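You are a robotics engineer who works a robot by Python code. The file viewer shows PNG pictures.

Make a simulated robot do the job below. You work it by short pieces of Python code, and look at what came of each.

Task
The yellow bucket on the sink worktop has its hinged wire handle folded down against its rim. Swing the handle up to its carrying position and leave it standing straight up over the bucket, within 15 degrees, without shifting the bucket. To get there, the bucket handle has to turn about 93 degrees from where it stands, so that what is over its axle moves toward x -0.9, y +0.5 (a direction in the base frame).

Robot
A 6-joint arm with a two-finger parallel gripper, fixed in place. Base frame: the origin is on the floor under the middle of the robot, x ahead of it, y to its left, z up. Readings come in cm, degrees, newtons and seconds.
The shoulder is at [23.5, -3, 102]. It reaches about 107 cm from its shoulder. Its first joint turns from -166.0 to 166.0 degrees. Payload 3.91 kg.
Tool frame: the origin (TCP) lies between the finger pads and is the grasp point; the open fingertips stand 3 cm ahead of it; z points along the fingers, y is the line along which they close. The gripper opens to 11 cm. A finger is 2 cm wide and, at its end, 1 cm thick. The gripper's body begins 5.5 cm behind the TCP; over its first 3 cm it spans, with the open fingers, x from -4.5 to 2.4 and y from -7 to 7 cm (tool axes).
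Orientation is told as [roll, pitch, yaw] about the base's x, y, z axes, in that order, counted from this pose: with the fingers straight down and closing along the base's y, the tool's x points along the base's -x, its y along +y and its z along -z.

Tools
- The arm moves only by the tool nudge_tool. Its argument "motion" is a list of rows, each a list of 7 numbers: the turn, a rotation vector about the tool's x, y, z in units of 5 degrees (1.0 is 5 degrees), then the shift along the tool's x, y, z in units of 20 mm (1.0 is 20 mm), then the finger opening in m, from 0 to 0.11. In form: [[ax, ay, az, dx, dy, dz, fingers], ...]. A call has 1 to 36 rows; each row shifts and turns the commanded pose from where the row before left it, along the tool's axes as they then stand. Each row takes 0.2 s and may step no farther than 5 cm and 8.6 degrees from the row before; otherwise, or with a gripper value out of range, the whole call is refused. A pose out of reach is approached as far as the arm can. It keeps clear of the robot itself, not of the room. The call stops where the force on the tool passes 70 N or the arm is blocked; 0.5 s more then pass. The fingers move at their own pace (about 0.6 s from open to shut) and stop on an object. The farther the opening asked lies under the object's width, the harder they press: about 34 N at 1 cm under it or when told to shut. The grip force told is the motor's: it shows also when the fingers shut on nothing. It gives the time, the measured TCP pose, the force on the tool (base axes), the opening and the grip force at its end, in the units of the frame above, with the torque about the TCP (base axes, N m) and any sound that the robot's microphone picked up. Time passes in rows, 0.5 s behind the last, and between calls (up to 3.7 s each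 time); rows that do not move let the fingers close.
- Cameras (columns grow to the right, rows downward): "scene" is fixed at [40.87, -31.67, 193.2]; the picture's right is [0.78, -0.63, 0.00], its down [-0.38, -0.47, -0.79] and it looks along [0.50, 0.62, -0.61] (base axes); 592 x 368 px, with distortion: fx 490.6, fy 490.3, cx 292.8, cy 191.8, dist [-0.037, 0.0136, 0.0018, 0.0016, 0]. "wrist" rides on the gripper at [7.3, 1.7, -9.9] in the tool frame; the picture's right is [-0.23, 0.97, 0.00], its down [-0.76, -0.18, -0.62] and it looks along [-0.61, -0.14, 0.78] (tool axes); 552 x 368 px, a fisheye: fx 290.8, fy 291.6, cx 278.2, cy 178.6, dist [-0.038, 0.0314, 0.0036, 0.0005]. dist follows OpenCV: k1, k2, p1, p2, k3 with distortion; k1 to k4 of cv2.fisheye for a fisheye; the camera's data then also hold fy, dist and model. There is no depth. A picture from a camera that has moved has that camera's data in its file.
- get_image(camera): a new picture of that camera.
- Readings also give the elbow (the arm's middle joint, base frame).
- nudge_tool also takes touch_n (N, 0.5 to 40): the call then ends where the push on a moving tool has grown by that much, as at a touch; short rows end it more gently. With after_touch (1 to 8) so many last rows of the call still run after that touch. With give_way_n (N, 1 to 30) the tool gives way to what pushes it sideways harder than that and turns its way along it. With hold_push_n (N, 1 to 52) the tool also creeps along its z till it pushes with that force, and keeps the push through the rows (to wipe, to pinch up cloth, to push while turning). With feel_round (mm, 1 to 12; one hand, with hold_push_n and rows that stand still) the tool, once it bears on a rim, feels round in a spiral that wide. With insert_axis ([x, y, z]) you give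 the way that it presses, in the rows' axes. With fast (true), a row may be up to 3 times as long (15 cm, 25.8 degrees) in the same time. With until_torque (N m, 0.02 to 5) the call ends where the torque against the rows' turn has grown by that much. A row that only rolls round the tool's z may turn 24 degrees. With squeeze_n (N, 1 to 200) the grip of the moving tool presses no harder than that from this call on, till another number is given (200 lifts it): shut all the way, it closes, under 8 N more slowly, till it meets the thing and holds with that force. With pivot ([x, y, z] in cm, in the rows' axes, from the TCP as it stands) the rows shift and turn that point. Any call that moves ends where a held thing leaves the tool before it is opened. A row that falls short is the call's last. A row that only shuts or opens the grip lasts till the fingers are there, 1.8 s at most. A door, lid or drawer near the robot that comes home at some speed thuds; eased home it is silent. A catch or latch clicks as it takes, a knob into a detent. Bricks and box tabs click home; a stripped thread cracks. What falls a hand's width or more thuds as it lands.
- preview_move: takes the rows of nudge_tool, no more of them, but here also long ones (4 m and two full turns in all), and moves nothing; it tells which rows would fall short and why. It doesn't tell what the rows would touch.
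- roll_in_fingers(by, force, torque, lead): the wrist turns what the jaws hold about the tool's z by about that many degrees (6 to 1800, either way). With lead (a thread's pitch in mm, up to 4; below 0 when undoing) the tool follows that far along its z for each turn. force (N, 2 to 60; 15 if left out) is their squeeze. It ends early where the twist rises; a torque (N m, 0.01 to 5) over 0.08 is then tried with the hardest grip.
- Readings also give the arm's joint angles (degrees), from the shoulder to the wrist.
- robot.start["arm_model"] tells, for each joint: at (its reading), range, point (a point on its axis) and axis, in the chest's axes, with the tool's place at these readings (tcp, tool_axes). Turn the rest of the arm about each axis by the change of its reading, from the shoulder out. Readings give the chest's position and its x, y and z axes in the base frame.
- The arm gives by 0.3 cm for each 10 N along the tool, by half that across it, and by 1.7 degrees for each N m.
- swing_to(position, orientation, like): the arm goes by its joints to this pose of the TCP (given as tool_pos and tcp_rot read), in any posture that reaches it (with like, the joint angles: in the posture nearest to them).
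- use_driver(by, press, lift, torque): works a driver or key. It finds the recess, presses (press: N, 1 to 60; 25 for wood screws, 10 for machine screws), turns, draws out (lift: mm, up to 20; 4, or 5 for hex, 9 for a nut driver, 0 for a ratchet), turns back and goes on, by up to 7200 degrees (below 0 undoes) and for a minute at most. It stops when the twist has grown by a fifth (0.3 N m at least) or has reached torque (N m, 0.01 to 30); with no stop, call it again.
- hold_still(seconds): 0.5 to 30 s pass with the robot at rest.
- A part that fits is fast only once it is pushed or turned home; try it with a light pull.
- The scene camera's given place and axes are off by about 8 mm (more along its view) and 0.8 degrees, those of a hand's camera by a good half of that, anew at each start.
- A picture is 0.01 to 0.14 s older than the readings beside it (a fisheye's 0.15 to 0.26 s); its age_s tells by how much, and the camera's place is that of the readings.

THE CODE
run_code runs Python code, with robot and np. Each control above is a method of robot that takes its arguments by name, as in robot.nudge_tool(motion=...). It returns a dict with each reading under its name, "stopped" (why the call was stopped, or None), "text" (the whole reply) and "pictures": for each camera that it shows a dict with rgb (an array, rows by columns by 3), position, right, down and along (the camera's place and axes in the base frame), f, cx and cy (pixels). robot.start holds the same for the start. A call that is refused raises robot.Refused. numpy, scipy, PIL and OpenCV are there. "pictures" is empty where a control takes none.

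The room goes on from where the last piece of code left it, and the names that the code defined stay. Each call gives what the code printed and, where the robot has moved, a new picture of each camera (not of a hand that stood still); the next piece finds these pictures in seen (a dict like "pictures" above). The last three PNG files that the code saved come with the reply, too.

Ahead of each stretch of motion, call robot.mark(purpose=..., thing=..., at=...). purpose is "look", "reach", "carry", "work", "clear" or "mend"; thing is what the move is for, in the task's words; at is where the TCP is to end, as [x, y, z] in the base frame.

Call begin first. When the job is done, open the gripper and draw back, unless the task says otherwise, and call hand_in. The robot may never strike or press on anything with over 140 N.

Request:
begin()

```text
The code runs in /workdir/runs/start0.
time_s: 0.0
tool_pos: [35.59, 30.64, 144.68]
tcp_rot: [0.1, 0.0, 0.1]
contact_force: [0.6, 0.4, -0.2]
moment: [-0.02, 0.0, -0.04]
opening: 11.01
gripper_force: 0.1
joint angles: [-70.4, -9.0, 0.0, 77.0, -0.1, 111.9, 70.3]
elbow: [22.74, -5.53, 145.13]
chest position: [23.49, -0.0, 102.05]
chest axes: [[1.0, 0.0004, -0.0001], [-0.0004, 1.0, 0.0], [0.0001, 0.0, 1.0]]
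at 0 s; pictures: scene, wrist
```

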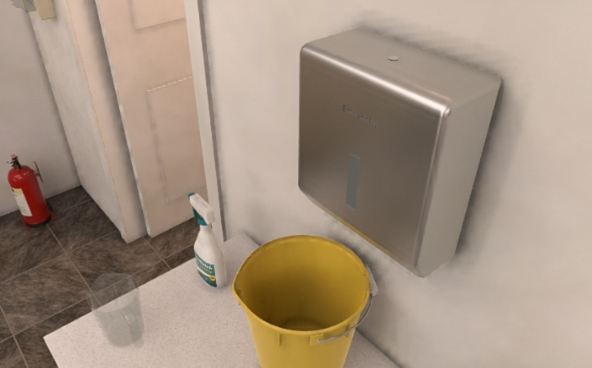

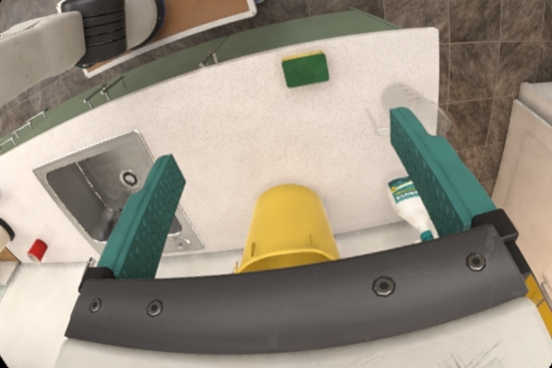

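```python
from PIL import Image
import cv2
s=robot.start
print({k:v for k,v in s.items() if k not in('pictures',)})
for c,p in s['pictures'].items():
    print(c,{k:v for k,v in p.items() if k!='rgb'})
im=Image.fromarray(s['pictures']['scene']['rgb'])
im.crop((215,210,405,368)).resize((1330,1106),Image.LANCZOS).save('a.png')
im.resize((1480,920),Image.LANCZOS).save('b.png')
Image.fromarray(s['pictures']['wrist']['rgb']).resize((1380,920),Image.LANCZOS).save('c.png')
```

```text
{'stopped': None, 'text': 'time_s: 0.0\ntool_pos: [35.59, 30.64, 144.68]\ntcp_rot: [0.1, 0.0, 0.1]\ncontact_force: [0.6, 0.4, -0.2]\nmoment: [-0.02, 0.0, -0.04]\nopening: 11.01\ngripper_force: 0.1\njoint angles: [-70.4, -9.0, 0.0, 77.0, -0.1, 111.9, 70.3]\nelbow: [22.74, -5.53, 145.13]\nchest position: [23.49, -0.0, 102.05]\nchest axes: [[1.0, 0.0004, -0.0001], [-0.0004, 1.0, 0.0], [0.0001, 0.0, 1.0]]', 'time_s': 0.0, 'tool_pos': [35.59, 30.64, 144.68], 'tcp_rot': [0.1, 0.0, 0.1], 'contact_force': [0.6, 0.4, -0.2], 'moment': [-0.02, 0.0, -0.04], 'opening': 11.01, 'gripper_force': 0.1, 'joint angles': [-70.4, -9.0, 0.0, 77.0, -0.1, 111.9, 70.3], 'elbow': [22.74, -5.53, 145.13], 'chest position': [23.49, -0.0, 102.05], 'chest axes': [[1.0, 0.0004, -0.0001], [-0.0004, 1.0, 0.0], [0.0001, 0.0, 1.0]], 'arm_model': {'at': [-70.41, -9.02, 0.0, 77.03, -0.08, 111.86, 70.31], 'range': [[-164.0, 164.0], [-84.0, 118.0], [0.0, 0.0], [2.0, 147.0], [-164.0, 164.0], [-115.0, 115.0], [-172.0, 172.0]], 'point': [[-0.01, -3.0, -14.99], [-0.01, -3.0, 0.01], [-0.69, -4.91, 12.75], [-0.9, -5.5, 43.13], [2.86, 5.06, 52.12], [11.95, 30.6, 63.06], [11.96, 30.61, 56.06]], 'axis': [[0.0001, 0.0, -1.0], [-0.9421, 0.3353, -0.0001], [0.0, 0.0, 0.0], [-0.9421, 0.3353, -0.0001], [0.3109, 0.8736, 0.3744], [-0.9419, 0.3358, -0.0014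], [0.002, 0.0015, -1.0]], 'slides': [False, False, False, False, False, False, False], 'tcp': [11.99, 30.63, 42.56], 'tool_axes': [[-1.0, -0.0011, -0.002], [-0.0011, 1.0, 0.0015], [0.002, 0.0015, -1.0]]}}
scene {'position': array([ 40.87, -31.67, 193.2 ]), 'right': array([ 0.7774, -0.629 ,  0.    ]), 'down': array([-0.3817, -0.4717, -0.7948]), 'along': array([ 0.5   ,  0.6179, -0.6068]), 'f': 490.6, 'cx': 292.8, 'cy': 191.8, 'fy': 490.3, 'dist': array([-0.037 ,  0.0136,  0.0018,  0.0016,  0.    ]), 'model': 'radial', 'age_s': 0.024}
wrist {'position': array([ 28.24,  32.34, 154.5 ]), 'right': array([0.2253, 0.9743, 0.0028]), 'down': array([ 0.7593, -0.1775,  0.626 ]), 'along': array([ 0.6105, -0.1389, -0.7797]), 'f': 290.8, 'cx': 278.2, 'cy': 178.6, 'fy': 291.6, 'dist': array([-0.038 ,  0.0314,  0.0036,  0.0005]), 'model': 'fisheye', 'age_s': 0.167}
at 0 s; pictures: a.png, b.png, c.png
```

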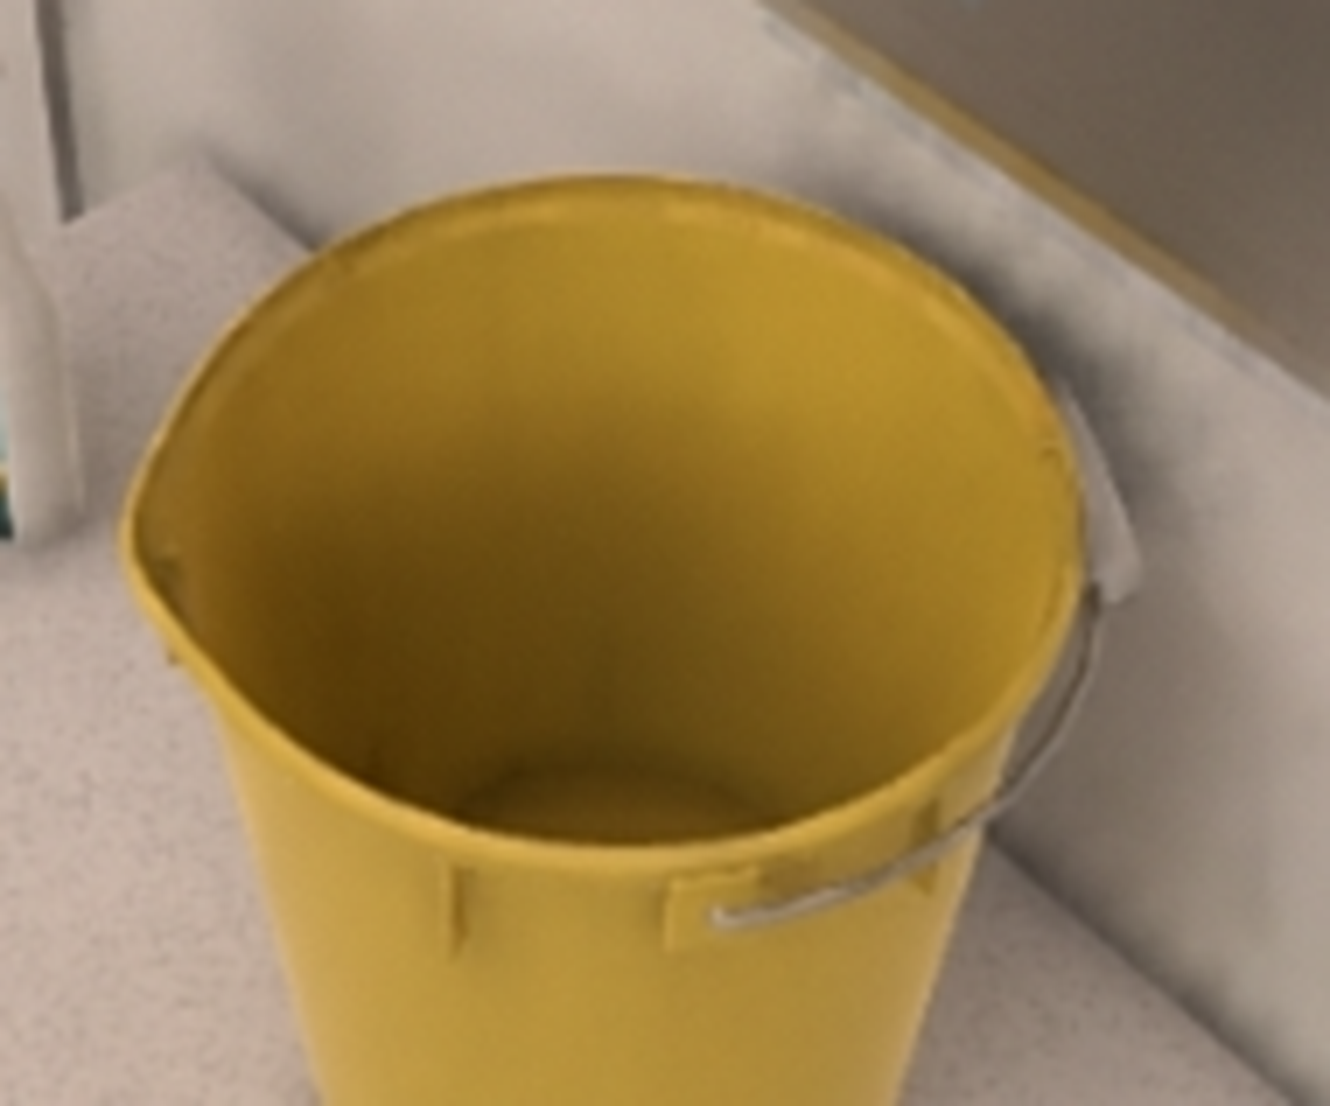

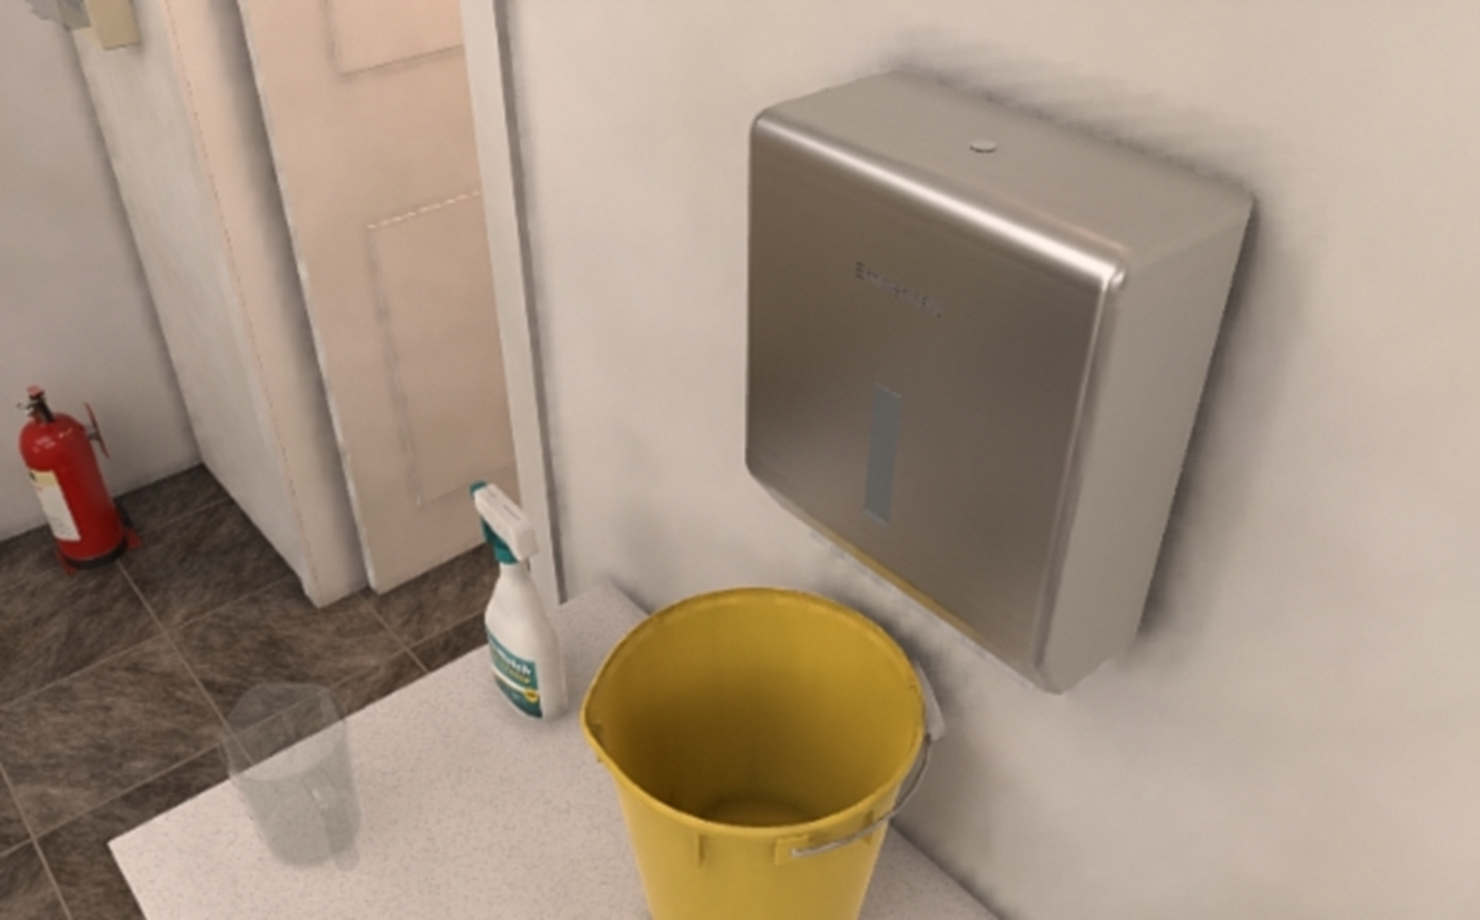

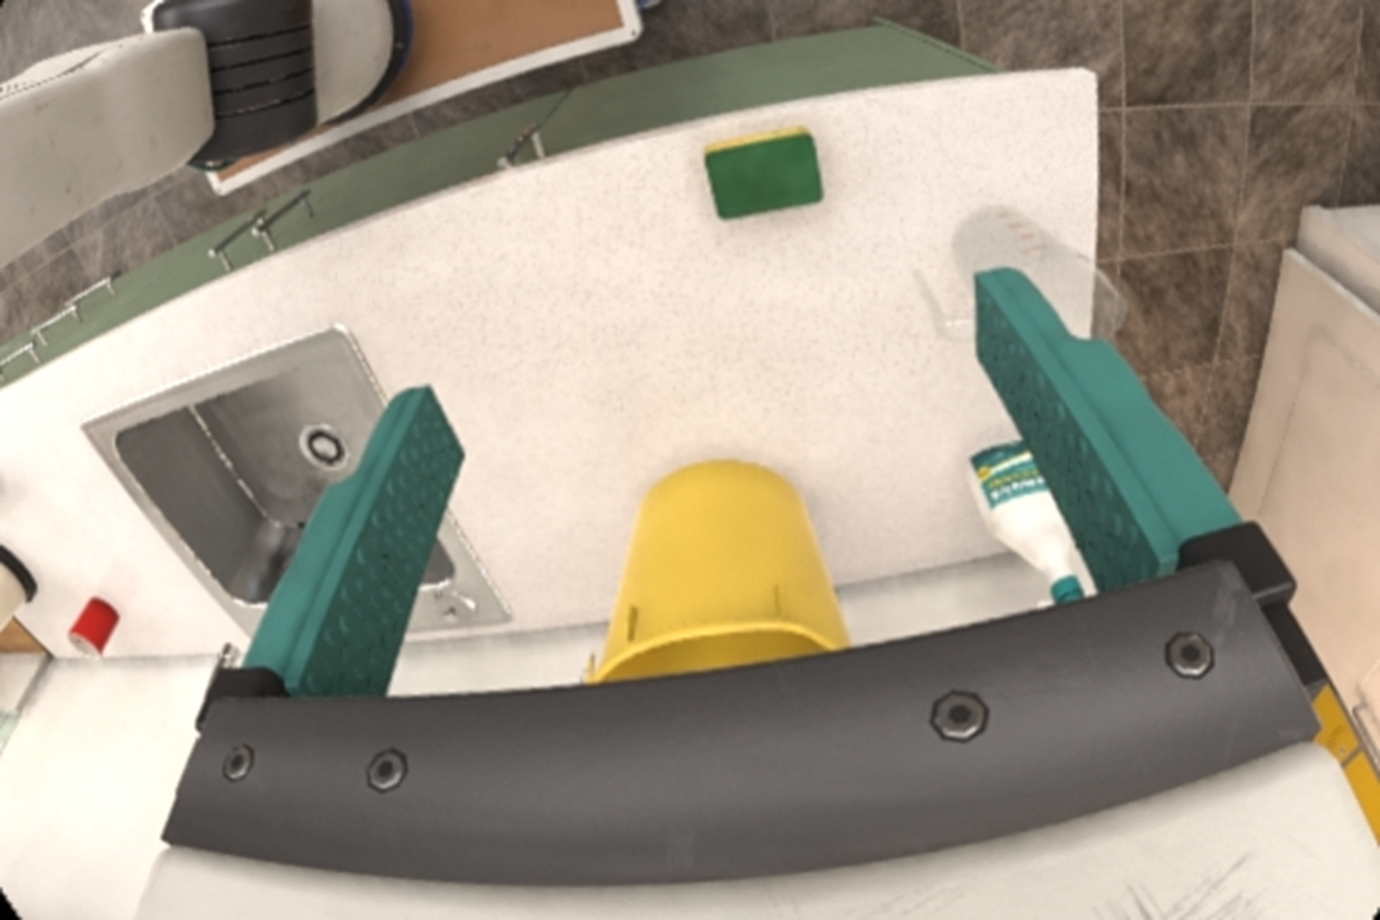

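```python
from scipy.spatial.transform import Rotation as Rot
from scipy.optimize import least_squares
np.set_printoptions(precision=2,suppress=True)
def KK(p): return np.array([[p['f'],0,p['cx']],[0,p['fy'],p['cy']],[0,0,1.]])
def RC(p): return np.array([p['right'],p['down'],p['along']]).T
def ray(p,uv):
    a=np.array(uv,float).reshape(-1,1,2)
    if p['model']=='fisheye': n=cv2.fisheye.undistortPoints(a,KK(p),np.array(p['dist']))
    else: n=cv2.undistortPoints(a,KK(p),np.array(p['dist']))
    n=n.reshape(-1,2); d=np.c_[n,np.ones(len(n))]@RC(p).T
    d/=np.linalg.norm(d,axis=1)[:,None]
    return d[0] if np.ndim(uv)==1 else d
def proj(p,X):
    X=np.array(X,float); c=(X.reshape(-1,3)-p['position'])@RC(p)
    if p['model']=='fisheye':
        r=np.hypot(c[:,0],c[:,1]); th=np.arctan2(r,c[:,2]); k=p['dist']
        td=th*(1+k[0]*th**2+k[1]*th**4+k[2]*th**6+k[3]*th**8)
        uv=np.c_[p['f']*td*c[:,0]/r+p['cx'],p['fy']*td*c[:,1]/r+p['cy']]
    else: uv=cv2.projectPoints(c,np.zeros(3),np.zeros(3),KK(p),np.array(p['dist']))[0].reshape(-1,2)
    return uv[0] if X.ndim==1 else uv
def tri(*obs):
    A=np.zeros((3,3));b=np.zeros(3)
    for p,uv in obs:
        d=ray(p,uv);M=np.eye(3)-np.outer(d,d);A+=M;b+=M@p['position']
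    X=np.linalg.solve(A,b)
    return X,[round(float(np.linalg.norm(np.cross(X-p['position'],ray(p,uv)))),2) for p,uv in obs]
def onpl(p,uv,val,ax=2):
    d=ray(p,uv); t=(val-p['position'][ax])/d[...,ax]
    return p['position']+d*np.asarray(t)[...,None]
S0=s['pictures']['scene'];W0=s['pictures']['wrist']
B=lambda u,v:((u+.5)/2.5-.5,(v+.5)/2.5-.5)
A_=lambda u,v:((u+.5)/7-.5+215,(v+.5)/7-.5+210)
print('corner',tri((S0,B(108,843)),(W0,B(1096,70))))
print('rib bottom',tri((S0,A_(455,955)),(W0,B(633,606))))
print('rib2 bottom',tri((S0,A_(172,662)),(W0,B(778,586))))
print('spout',tri((S0,A_(125,540)),(W0,B(775,624))))
print('bottle neck',tri((S0,B(510,560)),(W0,B(1064,583))))
for z in (85,88,90):
    print(z,[onpl(S0,B(*q),z) for q in [(108,843),(608,582),(1000,918),(147,918)]],[onpl(W0,B(*q),z) for q in [(1096,70),(840,588),(1000,553),(600,625),(500,170)]])
```

```text
corner (array([40.48, 64.75, 93.38]), [1.88, 1.88])
rib bottom (array([ 75.54,  14.86, 113.11]), [1.32, 1.32])
rib2 bottom (array([ 74.9 ,  27.88, 113.82]), [1.35, 1.35])
spout (array([ 73.56,  27.77, 119.38]), [0.8, 0.8])
bottle neck (array([ 81.76,  54.2 , 114.45]), [1.42, 1.42])
85 [array([38.9 , 71.05, 85.  ]), array([103.46,  71.7 ,  85.  ]), array([105.57,   6.13,  85.  ]), array([39.18, 59.4 , 85.  ])] [array([44.01, 70.72, 85.  ]), array([113.93,  34.9 ,  85.  ]), array([113.09,  60.16,  85.  ]), array([114.19,  -2.94,  85.  ]), array([43.63,  8.83, 85.  ])]
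88 [array([38.96, 68.2 , 88.  ]), array([101.72,  68.84,  88.  ]), array([103.77,   5.08,  88.  ]), array([39.23, 56.88, 88.  ])] [array([43.33, 69.07, 88.  ]), array([110.23,  34.79,  88.  ]), array([109.43,  58.95,  88.  ]), array([110.48,  -1.42,  88.  ]), array([42.96,  9.85, 88.  ])]
90 [array([38.99, 66.3 , 90.  ]), array([100.56,  66.92,  90.  ]), array([102.58,   4.38,  90.  ]), array([39.26, 55.2 , 90.  ])] [array([42.88, 67.96, 90.  ]), array([107.76,  34.71,  90.  ]), array([106.99,  58.15,  90.  ]), array([108.01,  -0.4 ,  90.  ]), array([42.52, 10.52, 90.  ])]
at 0 s; pictures: none, as the robot has not moved
```

```python
# average a few pictures for less grain
ims=[robot.get_image(camera='scene')['pictures']['scene']['rgb'].astype(float) for i in range(6)]
SA=np.mean(ims,0); print(np.std(ims,0).mean())
rimA=[(250,325),(330,250),(420,205),(520,178),(620,172),(720,180),(820,207),(920,260),(1000,335),(1060,420),(1088,520),(1078,600),(1035,685),(960,765),(860,828),(760,860),(650,873),(550,868),(450,845),(350,800)]
for z in (116,118,120):
    P=onpl(S0,[A_(*q) for q in rimA],z)
    r=least_squares(lambda x:np.hypot(*(P[:,:2]-x[:2]).T)-x[2],[85,20,13])
    print(z,r.x,r.fun)
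    print(' spout',onpl(S0,A_(122,540),z))
    for dz in (1.5,2,2.5,3): print(' piv',dz,onpl(S0,A_(718,916),z-dz),'grip',onpl(S0,A_(1112,592),z-dz-.8),onpl(S0,A_(1045,390),z-dz-.8))
for xw in (100,102,104):
    print('wall',xw,[onpl(S0,B(*q),xw,0) for q in [(897,70),(1253,195),(1137,640)]])
    for d in(10,12,13,14): print('  ',d,[onpl(S0,B(*q),xw-d,0) for q in [(752,122),(1112,283),(1040,672),(747,468)]])
Image.fromarray(SA.clip(0,255).astype('uint8')).crop((300,240,400,360)).resize((1000,1200),Image.BICUBIC).save('a.png')
```

```text
0.6628895513224927
116 [87.19 22.02 13.87] [-0.38 -0.05  0.07  0.17  0.11  0.16  0.13 -0.04 -0.27 -0.12  0.03  0.02
 -0.06 -0.05  0.06  0.07  0.06  0.06  0.04 -0.02]
 spout [ 74.3   29.68 116.  ]
 piv 1.5 [ 80.09   9.48 114.5 ] grip [ 97.25  11.12 113.7 ] [101.69  18.28 113.7 ]
 piv 2 [ 80.34   9.75 114.  ] grip [ 97.61  11.39 113.2 ] [102.08  18.59 113.2 ]
 piv 2.5 [ 80.59  10.01 113.5 ] grip [ 97.96  11.66 112.7 ] [102.46  18.91 112.7 ]
 piv 3 [ 80.84  10.27 113.  ] grip [ 98.32  11.93 112.2 ] [102.84  19.22 112.2 ]
118 [85.99 20.63 13.52] [-0.37 -0.05  0.07  0.17  0.11  0.15  0.12 -0.04 -0.26 -0.12  0.03  0.02
 -0.06 -0.05  0.06  0.07  0.06  0.06  0.04 -0.02]
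 spout [ 73.43  28.09 118.  ]
 piv 1.5 [ 79.09   8.44 116.5 ] grip [ 95.84  10.04 115.7 ] [100.16  17.02 115.7 ]
 piv 2 [ 79.34   8.7  116.  ] grip [ 96.19  10.31 115.2 ] [100.55  17.34 115.2 ]
 piv 2.5 [ 79.59   8.96 115.5 ] grip [ 96.55  10.58 114.7 ] [100.93  17.65 114.7 ]
 piv 3 [ 79.84   9.22 115.  ] grip [ 96.9   10.85 114.2 ] [101.31  17.96 114.2 ]
120 [84.79 19.24 13.16] [-0.36 -0.05  0.07  0.16  0.11  0.15  0.12 -0.04 -0.25 -0.12  0.03  0.01
 -0.06 -0.05  0.06  0.07  0.06  0.06  0.04 -0.02]
 spout [ 72.57  26.5  120.  ]
 piv 1.5 [ 78.1    7.39 118.5 ] grip [ 94.42   8.97 117.7 ] [ 98.63  15.76 117.7 ]
 piv 2 [ 78.35   7.65 118.  ] grip [ 94.77   9.23 117.2 ] [ 99.02  16.08 117.2 ]
 piv 2.5 [ 78.59   7.92 117.5 ] grip [ 95.13   9.5  116.7 ] [ 99.4   16.39 116.7 ]
 piv 3 [ 78.84   8.18 117.  ] grip [ 95.48   9.77 116.2 ] [ 99.78  16.71 116.2 ]
wall 100 [array([100.  ,  24.16, 165.84]), array([100.  ,  -2.15, 166.25]), array([100.  ,  -2.52, 133.78])]
   10 [array([ 90.  ,  27.09, 163.81]), array([ 90.  ,  -1.13, 163.94]), array([ 90.  ,  -1.79, 136.64]), array([ 90.  ,  27.28, 135.83])]
   12 [array([ 88.  ,  24.7 , 165.01]), array([ 88.  ,  -2.38, 165.13]), array([ 88.  ,  -3.01, 138.95]), array([ 88.  ,  24.88, 138.17])]
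   13 [array([ 87. ,  23.5, 165.6]), array([ 87.  ,  -3.  , 165.73]), array([ 87.  ,  -3.62, 140.1 ]), array([ 87.  ,  23.68, 139.33])]
   14 [array([ 86.  ,  22.31, 166.2 ]), array([ 86.  ,  -3.62, 166.32]), array([ 86.  ,  -4.23, 141.25]), array([ 86.  ,  22.48, 140.5 ])]
wall 102 [array([102.  ,  26.05, 164.92]), array([102.  ,  -1.15, 165.34]), array([102.  ,  -1.53, 131.77])]
   10 [array([ 92.  ,  29.48, 162.61]), array([ 92.  ,   0.11, 162.75]), array([ 92.  ,  -0.58, 134.34]), array([ 92.  ,  29.68, 133.49])]
   12 [array([ 90.  ,  27.09, 163.81]), array([ 90.  ,  -1.13, 163.94]), array([ 90.  ,  -1.79, 136.64]), array([ 90.  ,  27.28, 135.83])]
   13 [array([ 89.  ,  25.89, 164.41]), array([ 89.  ,  -1.75, 164.53]), array([ 89. ,  -2.4, 137.8]), array([ 89.  ,  26.08, 137.  ])]
   14 [array([ 88.  ,  24.7 , 165.01]), array([ 88.  ,  -2.38, 165.13]), array([ 88.  ,  -3.01, 138.95]), array([ 88.  ,  24.88, 138.17])]
wall 104 [array([104.  ,  27.94, 163.99]), array([104.  ,  -0.15, 164.42]), array([104.  ,  -0.55, 129.76])]
   10 [array([ 94.  ,  31.87, 161.42]), array([ 94.  ,   1.35, 161.56]), array([ 94.  ,   0.64, 132.04]), array([ 94.  ,  32.07, 131.16])]
   12 [array([ 92.  ,  29.48, 162.61]), array([ 92.  ,   0.11, 162.75]), array([ 92.  ,  -0.58, 134.34]), array([ 92.  ,  29.68, 133.49])]
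   13 [array([ 91.  ,  28.29, 163.21]), array([ 91.  ,  -0.51, 163.34]), array([ 91.  ,  -1.18, 135.49]), array([ 91.  ,  28.48, 134.66])]
   14 [array([ 90.  ,  27.09, 163.81]), array([ 90.  ,  -1.13, 163.94]), array([ 90.  ,  -1.79, 136.64]), array([ 90.  ,  27.28, 135.83])]
at 0 s; pictures: a.png
```

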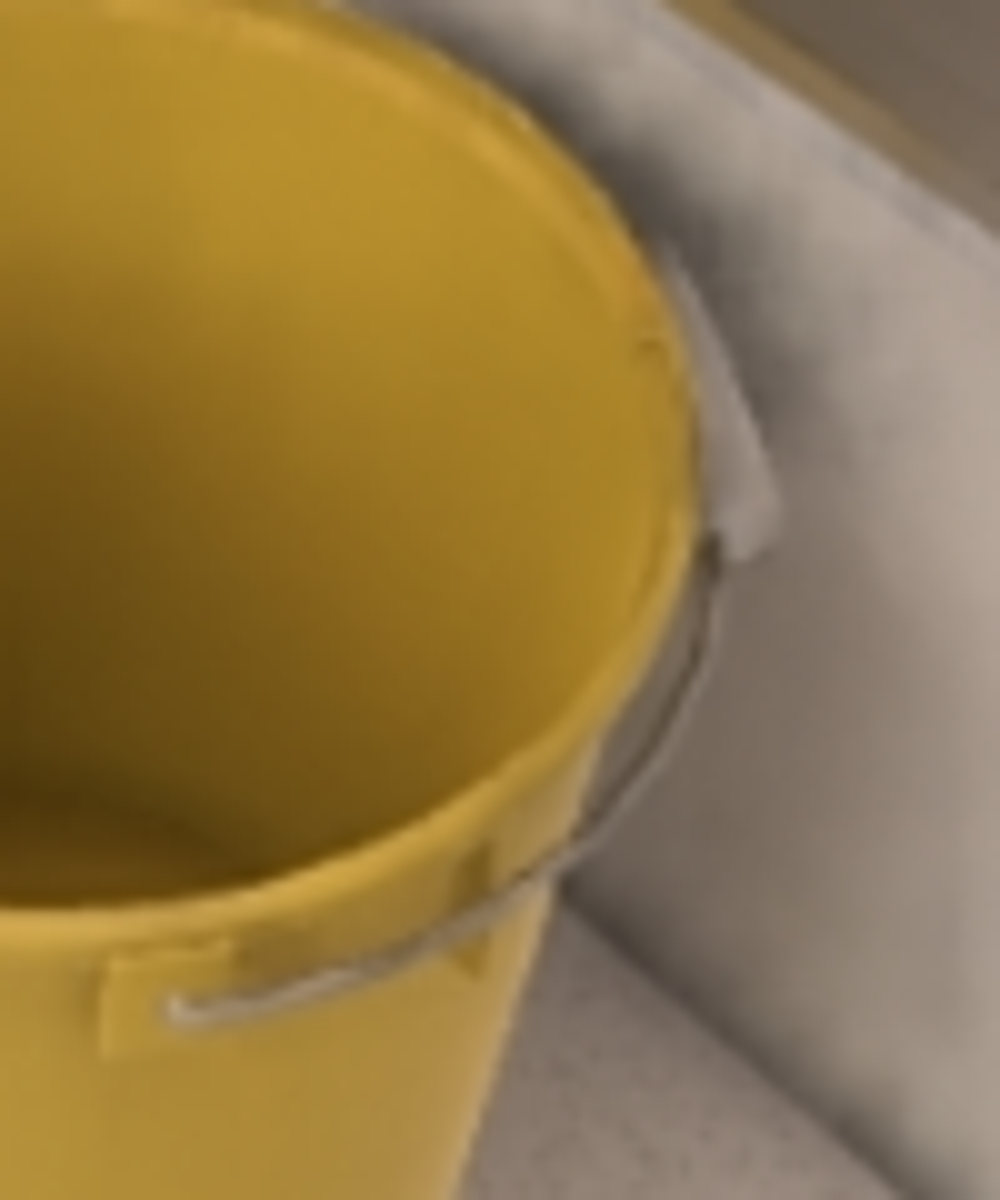

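```python
R0=np.diag([-1.,1,-1])
def pose(r): return np.array(r['tool_pos']),Rot.from_euler('xyz',r['tcp_rot'],degrees=True).as_matrix()@R0
def rows_of(p,R,way):
    out=[]
    for q,Q,g in way:
        out.append(list(np.degrees(Rot.from_matrix(R.T@Q).as_rotvec())/5)+list(R.T@(q-p)/2)+[g]); p,R=q,Q
    return [[float(v) for v in r] for r in out]
def slerp(R,Q,t): return R@Rot.from_rotvec(t*Rot.from_matrix(R.T@Q).as_rotvec()).as_matrix()
am=s['arm_model'];CH=np.array(s['chest position'])
def fk(q):
    R=np.eye(3);t=np.zeros(3);pts=[]
    for i in range(7):
        ax=np.array(am['axis'][i]);pt=np.array(am['point'][i]);pts.append(R@pt+t+CH)
        Ri=Rot.from_rotvec(ax*np.radians(q[i]-am['at'][i])).as_matrix()
        t=R@(pt-Ri@pt)+t;R=R@Ri
    return R@np.array(am['tcp'])+t+CH,R@np.array(am['tool_axes']).T,pts
def ik(p,R,q0):
    def f(q):
        a,b,_=fk(q);return np.r_[a-p,30*Rot.from_matrix(b@R.T).as_rotvec(),1e-4*(q-q0)]
    return least_squares(f,q0).x
az=np.radians(-30);u=np.array([np.cos(az),np.sin(az),0]);a=np.array([-u[1],u[0],0]);Z=np.array([0,0,1.])
Rg=np.array([-u,Z,a]).T
p0,Rs=pose(s);pre=np.array([87,-3.,116])
q=np.array(am['at'])
for t in np.linspace(0,1,11):
    q=ik(p0+t*(pre-p0),slerp(Rs,Rg,t),q);print(round(t,1),q,fk(q)[2][5],fk(q)[2][3])
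C=np.array([86,21,115.5])
for ph in range(0,91,15):
    H=Rot.from_rotvec(-a*np.radians(ph)).as_matrix()
    q=ik(C+H@(13*u-9.3*a),H@Rg,q);print(ph,q,fk(q)[0],fk(q)[2][5])
print('sink',[onpl(W0,B(*x),92) for x in [(343,324),(82,425),(513,618),(450,605),(240,625)]],'tap?',[onpl(W0,B(228,655),z) for z in (100,110,120)])
th=np.radians(np.arange(0,360,30));rim=np.c_[86+13.5*np.cos(th),21+13.5*np.sin(th),118+0*th]
Rct=Rs.T@RC(W0);pct=Rs.T@(W0['position']-p0)
def wcam(p,R):
    d=dict(W0);M=R@Rct;d.update(position=p+R@pct,right=M[:,0],down=M[:,1],along=M[:,2]);return d
for t in (.4,.5,.6,.7,.8,1):
    w=wcam(p0+t*(pre-p0),slerp(Rs,Rg,t));print(t,proj(w,[[79.6,9,115.5],[96.5,10.6,114.7],[92,33,118],[73.5,28,118],[91,0,133]]).round().tolist())
```

```text
0.0 [-70.18  -8.9    0.    76.81   0.04 111.98  70.09] [ 35.59  30.6  165.18] [ 22.61  -5.41 145.19]
0.1 [-58.93 -15.91   0.    87.5    2.42  99.53  61.77] [ 39.83  24.13 162.05] [ 19.45  -9.69 144.55]
0.2 [-45.42 -20.84   0.    96.45   8.27  88.08  50.98] [ 43.97  17.78 158.41] [ 15.46 -11.14 143.72]
0.3 [-30.8  -23.24   0.   103.86  17.77  78.55  37.58] [ 48.03  11.63 154.29] [ 12.17  -9.75 143.21]
0.4 [-17.04 -22.79   0.   109.75  29.96  71.79  22.59] [ 52.04   5.75 149.72] [ 11.2   -6.77 143.31]
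0.5 [ -5.64 -19.53   0.   114.02  43.27  67.98   7.48] [ 56.03   0.21 144.73] [ 13.05  -4.03 143.97]
0.6 [  3.02 -13.82   0.   116.5   56.44  66.81  -6.64] [ 60.03  -4.93 139.4 ] [ 17.24  -2.68 144.81]
0.7 [  9.27  -6.17   0.   117.07  68.71  68.   -19.  ] [ 64.07  -9.63 133.79] [ 22.98  -2.92 145.26]
0.8 [ 13.63   2.81   0.   115.65  79.6   71.18 -28.93] [ 68.19 -13.84 127.96] [ 29.54  -4.48 144.81]
0.9 [ 16.56  12.54   0.   112.25  89.06  75.78 -36.01] [ 72.41 -17.55 122.  ] [ 36.3   -6.82 143.14]
1.0 [ 18.43  22.61   0.   106.92  97.42  81.09 -40.11] [ 76.75 -20.75 116.  ] [ 42.79  -9.44 140.17]
0 [  8.03  26.65   0.   101.24 103.92  72.82 -40.01] [ 92.61   6.45 115.5 ] [ 82.35 -11.31 115.5 ]
15 [  7.86  23.91   0.   100.43 102.92  71.87 -51.41] [ 92.22   6.67 118.86] [ 81.97 -11.08 118.86]
30 [  7.38  20.59   0.   100.81 102.25  70.83 -63.48] [ 91.1    7.32 122.  ] [ 80.85 -10.44 121.99]
45 [  6.57  16.8    0.   102.38 101.93  69.68 -76.33] [ 89.31   8.35 124.69] [ 79.06  -9.4  124.69]
60 [  5.42  12.72   0.   105.01 102.01  68.39 -90.04] [ 86.98   9.7  126.76] [ 76.73  -8.06 126.75]
75 [   3.95    8.57    0.    108.55  102.56   66.98 -104.69] [ 84.26  11.26 128.06] [ 74.01  -6.49 128.05]
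90 [   2.17    4.6     0.    112.78  103.65   65.5  -120.36] [ 81.35  12.95 128.5 ] [ 71.1   -4.81 128.49]
sink [array([ 52.35, -11.53,  92.  ]), array([ 53.04, -64.09,  92.  ]), array([101.71, -11.44,  92.  ]), array([ 97.37, -19.78,  92.  ]), array([ 97.5 , -64.38,  92.  ])] tap? [array([ 95.75, -61.47, 100.  ]), array([ 83.36, -44.26, 110.  ]), array([ 70.98, -27.04, 120.  ])]
0.4 [[214.0, 253.0], [263.0, 279.0], [355.0, 198.0], [313.0, 146.0], [267.0, 391.0]]
0.5 [[214.0, 240.0], [268.0, 268.0], [355.0, 164.0], [313.0, 102.0], [300.0, 390.0]]
0.6 [[216.0, 218.0], [273.0, 251.0], [350.0, 125.0], [309.0, 48.0], [341.0, 379.0]]
0.7 [[217.0, 179.0], [277.0, 225.0], [340.0, 81.0], [299.0, -12.0], [390.0, 351.0]]
0.8 [[218.0, 114.0], [279.0, 189.0], [323.0, 35.0], [283.0, -75.0], [444.0, 298.0]]
1 [[213.0, -90.0], [268.0, 80.0], [269.0, -58.0], [231.0, -197.0], [521.0, 112.0]]
at 0 s; pictures: none, as the robot has not moved
```

```python
def ease(n): 
    t=np.arange(1,n+1)/n; return 0.5*t+0.5*(3*t*t-2*t**3)
way=[(p0+t*(pre-p0),slerp(Rs,Rg,t),0.11-0.04*t) for t in 0.54*ease(13)]
rows=rows_of(p0,Rs,way)
print(robot.preview_move(motion=rows)['text'])
robot.mark(purpose='reach',thing='bucket handle',at=[float(v) for v in way[-1][0]])
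r1=robot.nudge_tool(motion=rows);print(r1['text'],way[-1][0])
W1=robot.get_image(camera='wrist')['pictures']['wrist'];S1=robot.get_image(camera='scene')['pictures']['scene']
Image.fromarray(W1['rgb']).resize((1656,1104),Image.LANCZOS).save('a.png')
```

```text
every row is in reach
time_s: 3.2
tool_pos: [63.27, 12.54, 129.05]
tcp_rot: [48.7, -6.0, -16.3]
contact_force: [0.1, -0.3, -0.3]
moment: [0.0, 0.03, 0.0]
opening: 8.81
gripper_force: 0.1
joint angles: [-2.0, -17.5, 0.0, 115.2, 48.4, 67.3, 2.0]
elbow: [14.25, -3.19, 144.01]
joints allow a turn about the tool's z of: [170.0, -170.0]
chest position: [23.48, -0.01, 102.05]
chest axes: [[1.0, 0.0, -0.0001], [0.0, 1.0, 0.0], [0.0001, 0.0, 1.0]] [ 63.35  12.47 129.19]
at 3 s; pictures: scene, wrist, a.png
```

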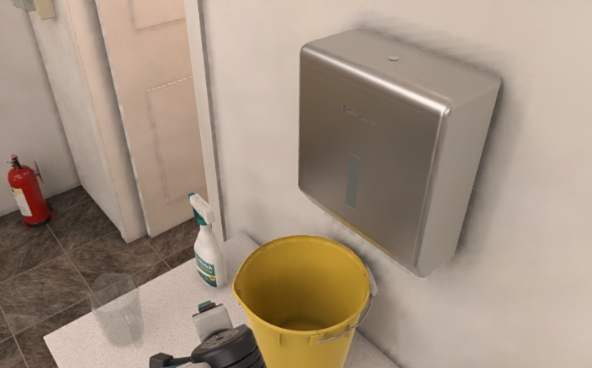

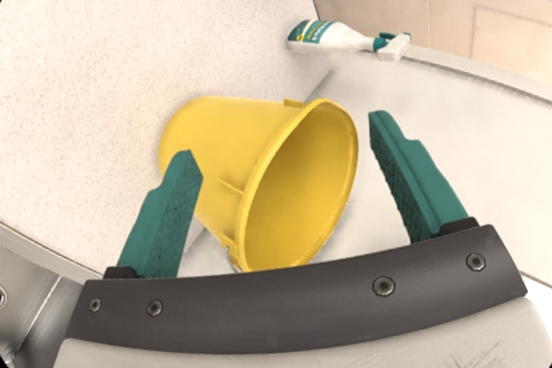

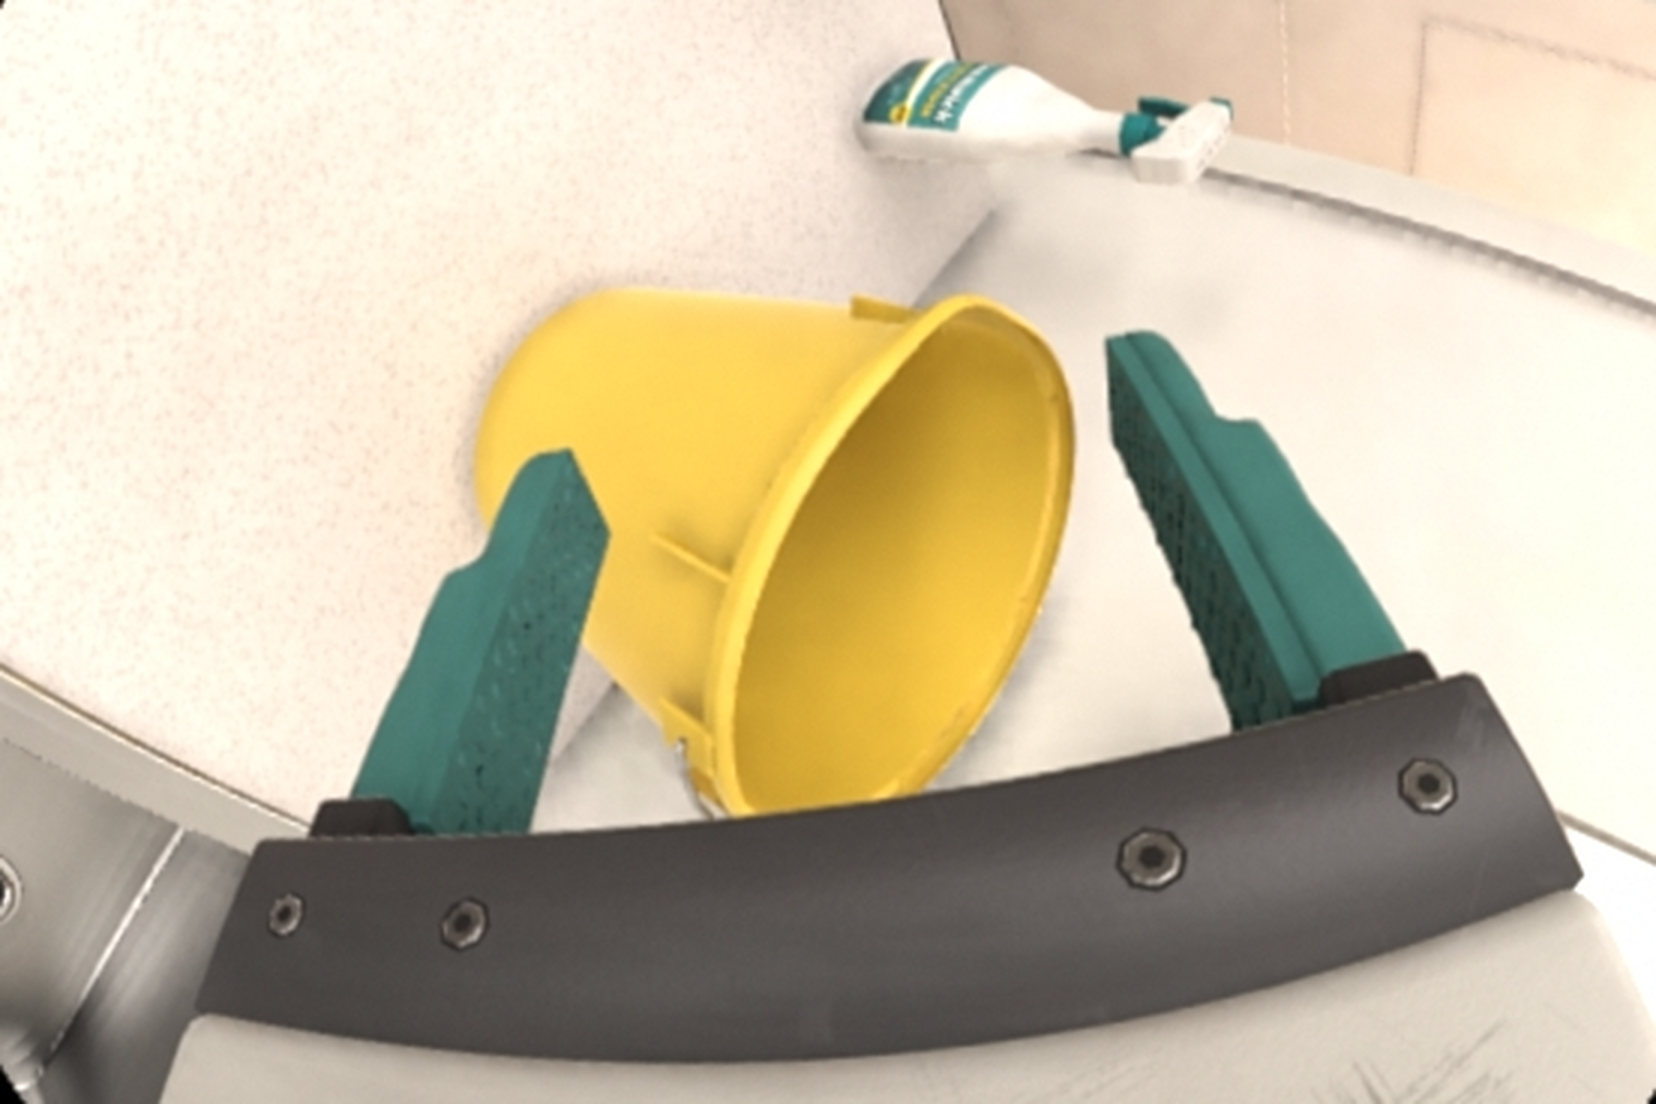

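```python
T=lambda u,v:((u+.5)/3-.5,(v+.5)/3-.5)
print('pivot',tri((S0,A_(718,916)),(W1,T(680,744))))
print('rib',tri((S0,A_(455,955)),(W1,T(654,539))),tri((W0,B(633,606)),(W1,T(654,539))))
print('rib2',tri((S0,A_(170,662)),(W1,T(853,296))),tri((W0,B(778,586)),(W1,T(853,296))))
print('neck',tri((S0,B(510,560)),(W1,T(1122,133))),tri((W0,B(1064,583)),(W1,T(1122,133))))
pv=tri((S0,A_(718,916)),(W1,T(680,744)))[0]
for t in (.7,.75,.8,.85,.9,1):
    w=wcam(p0+t*(pre-p0),slerp(Rs,Rg,t));print(t,p0+t*(pre-p0),proj(w,[pv,pv+[17,1.6,-.8]]).round().tolist())
def crop(p,box,k,name,pts=None,rgb=None):
    im=np.array(Image.fromarray(p['rgb'] if rgb is None else rgb).crop(box).resize(((box[2]-box[0])*k,(box[3]-box[1])*k),Image.BICUBIC))
    if pts is not None:
        for q in pts: cv2.circle(im,(int(round((q[0]-box[0]+.5)*k-.5)),int(round((q[1]-box[1]+.5)*k-.5))),3,(255,0,0),-1)
    Image.fromarray(im).save(name)
p1,R1=pose(r1)
tips=lambda p,R,o:[p+R@np.array([x,y*o/2,3]) for x in(-1,1) for y in(-1,1)]
crop(S1,(130,280,290,368),8,'a.png',proj(S1,tips(p1,R1,8.81)+[W1['position']]))
crop(W1,(120,80,460,290),4,'b.png',proj(W1,tips(p1,R1,8.81)))
crop(W0,(40,180,240,320),6,'c.png')
```

```text
pivot (array([ 78.72,   8.19, 117.98]), [0.53, 0.53])
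rib (array([ 73.68,  12.92, 115.71]), [0.61, 0.61]) (array([ 79.01,  14.52, 111.33]), [0.25, 0.25])
rib2 (array([ 72.1 ,  23.62, 117.75]), [0.05, 0.05]) (array([ 78.15,  28.34, 112.12]), [0.36, 0.36])
neck (array([ 80.54,  49.42, 116.03]), [1.12, 1.12]) (array([ 87.31,  57.21, 111.51]), [0.28, 0.28])
0.7 [ 71.58   7.09 124.6 ] [[233.0, 189.0], [290.0, 234.0]]
0.75 [ 74.15   5.41 123.17] [[238.0, 157.0], [294.0, 216.0]]
0.8 [ 76.72   3.73 121.74] [[243.0, 116.0], [297.0, 195.0]]
0.85 [ 79.29   2.05 120.3 ] [[248.0, 65.0], [298.0, 170.0]]
0.9 [ 81.86   0.36 118.87] [[253.0, 7.0], [299.0, 142.0]]
1 [ 87.  -3. 116.] [[257.0, -115.0], [293.0, 75.0]]
at 3 s; pictures: a.png, b.png, c.png
```

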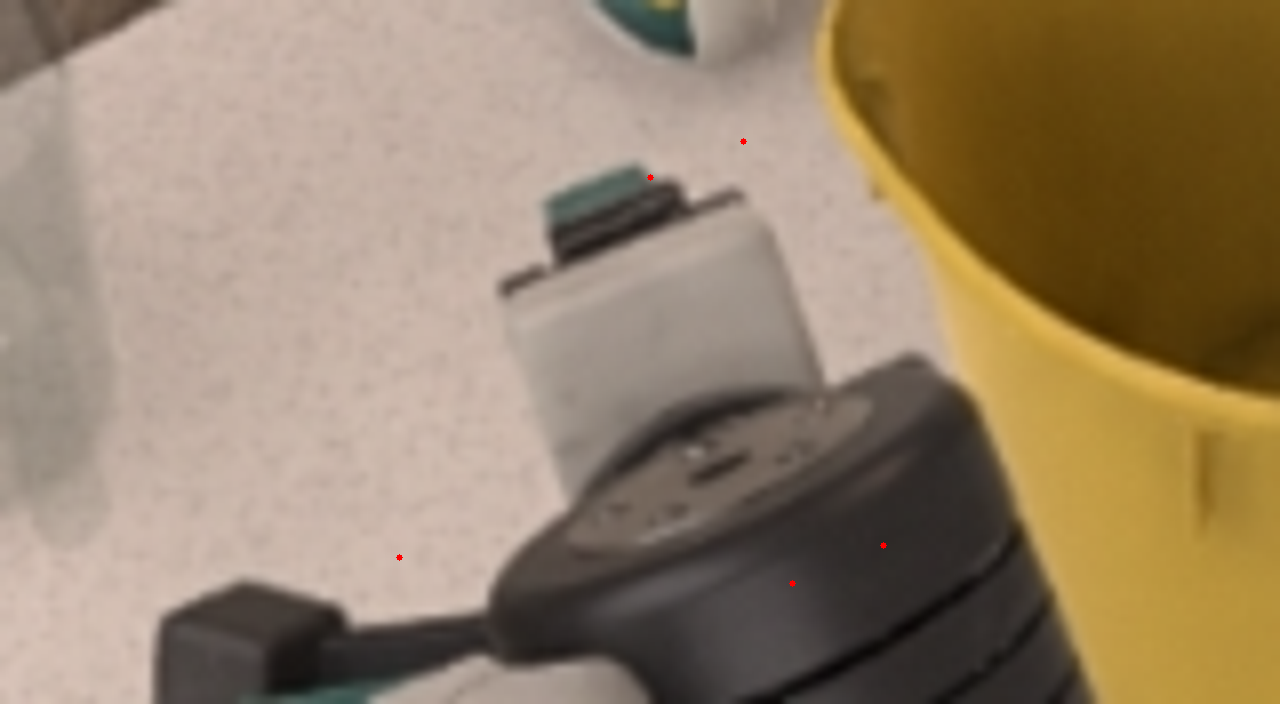

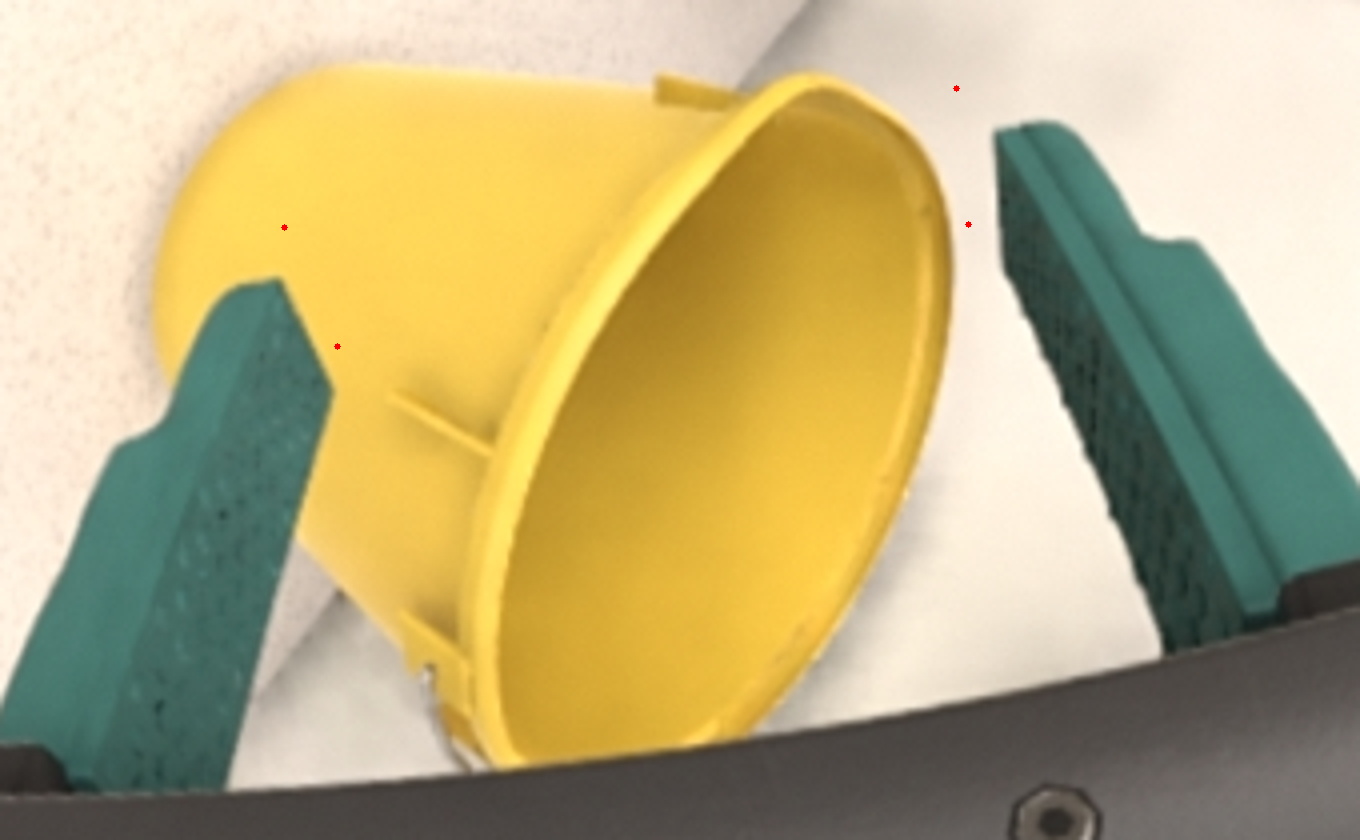

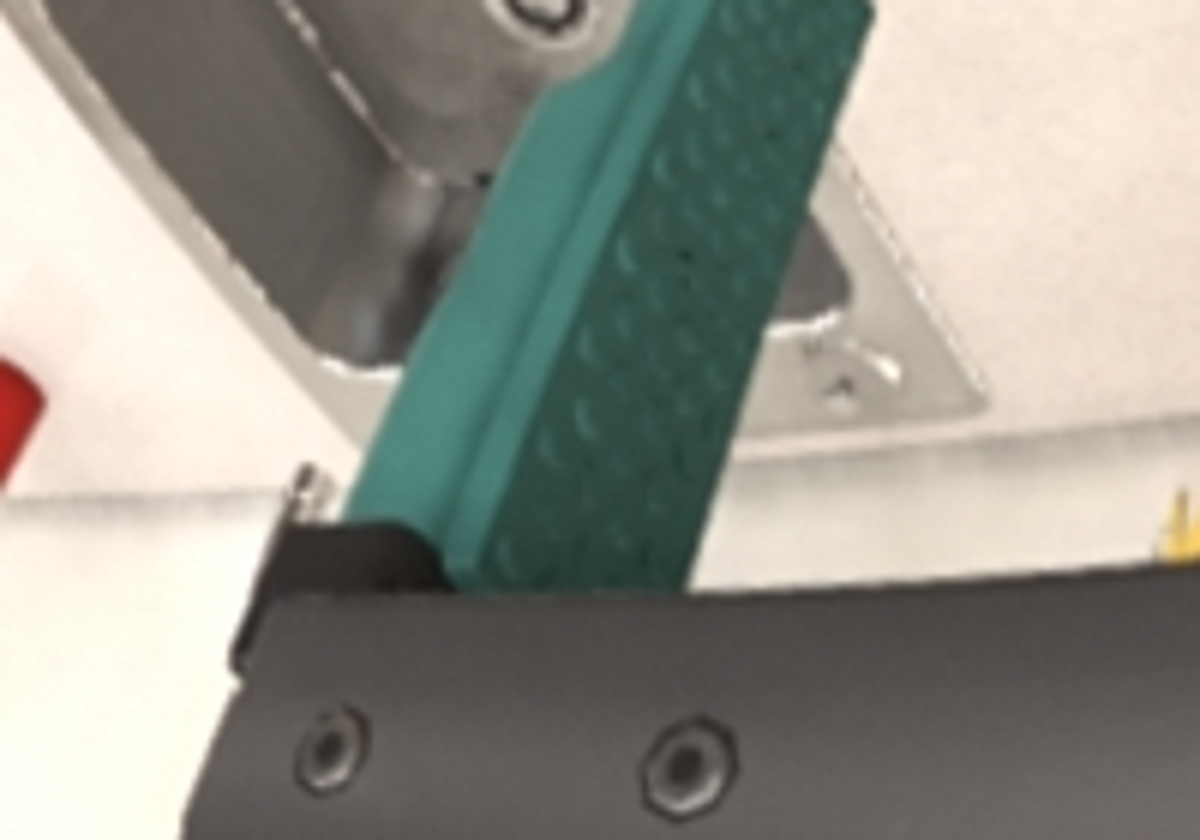

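```python
SAu=SA.clip(0,255).astype('uint8')
crop(S0,(170,185,270,295),10,'a.png',rgb=SAu)
crop(W1,(275,0,425,90),10,'b.png')
crop(W0,(370,90,470,250),8,'c.png')
```

```text
at 3 s; pictures: a.png, b.png, c.png
```

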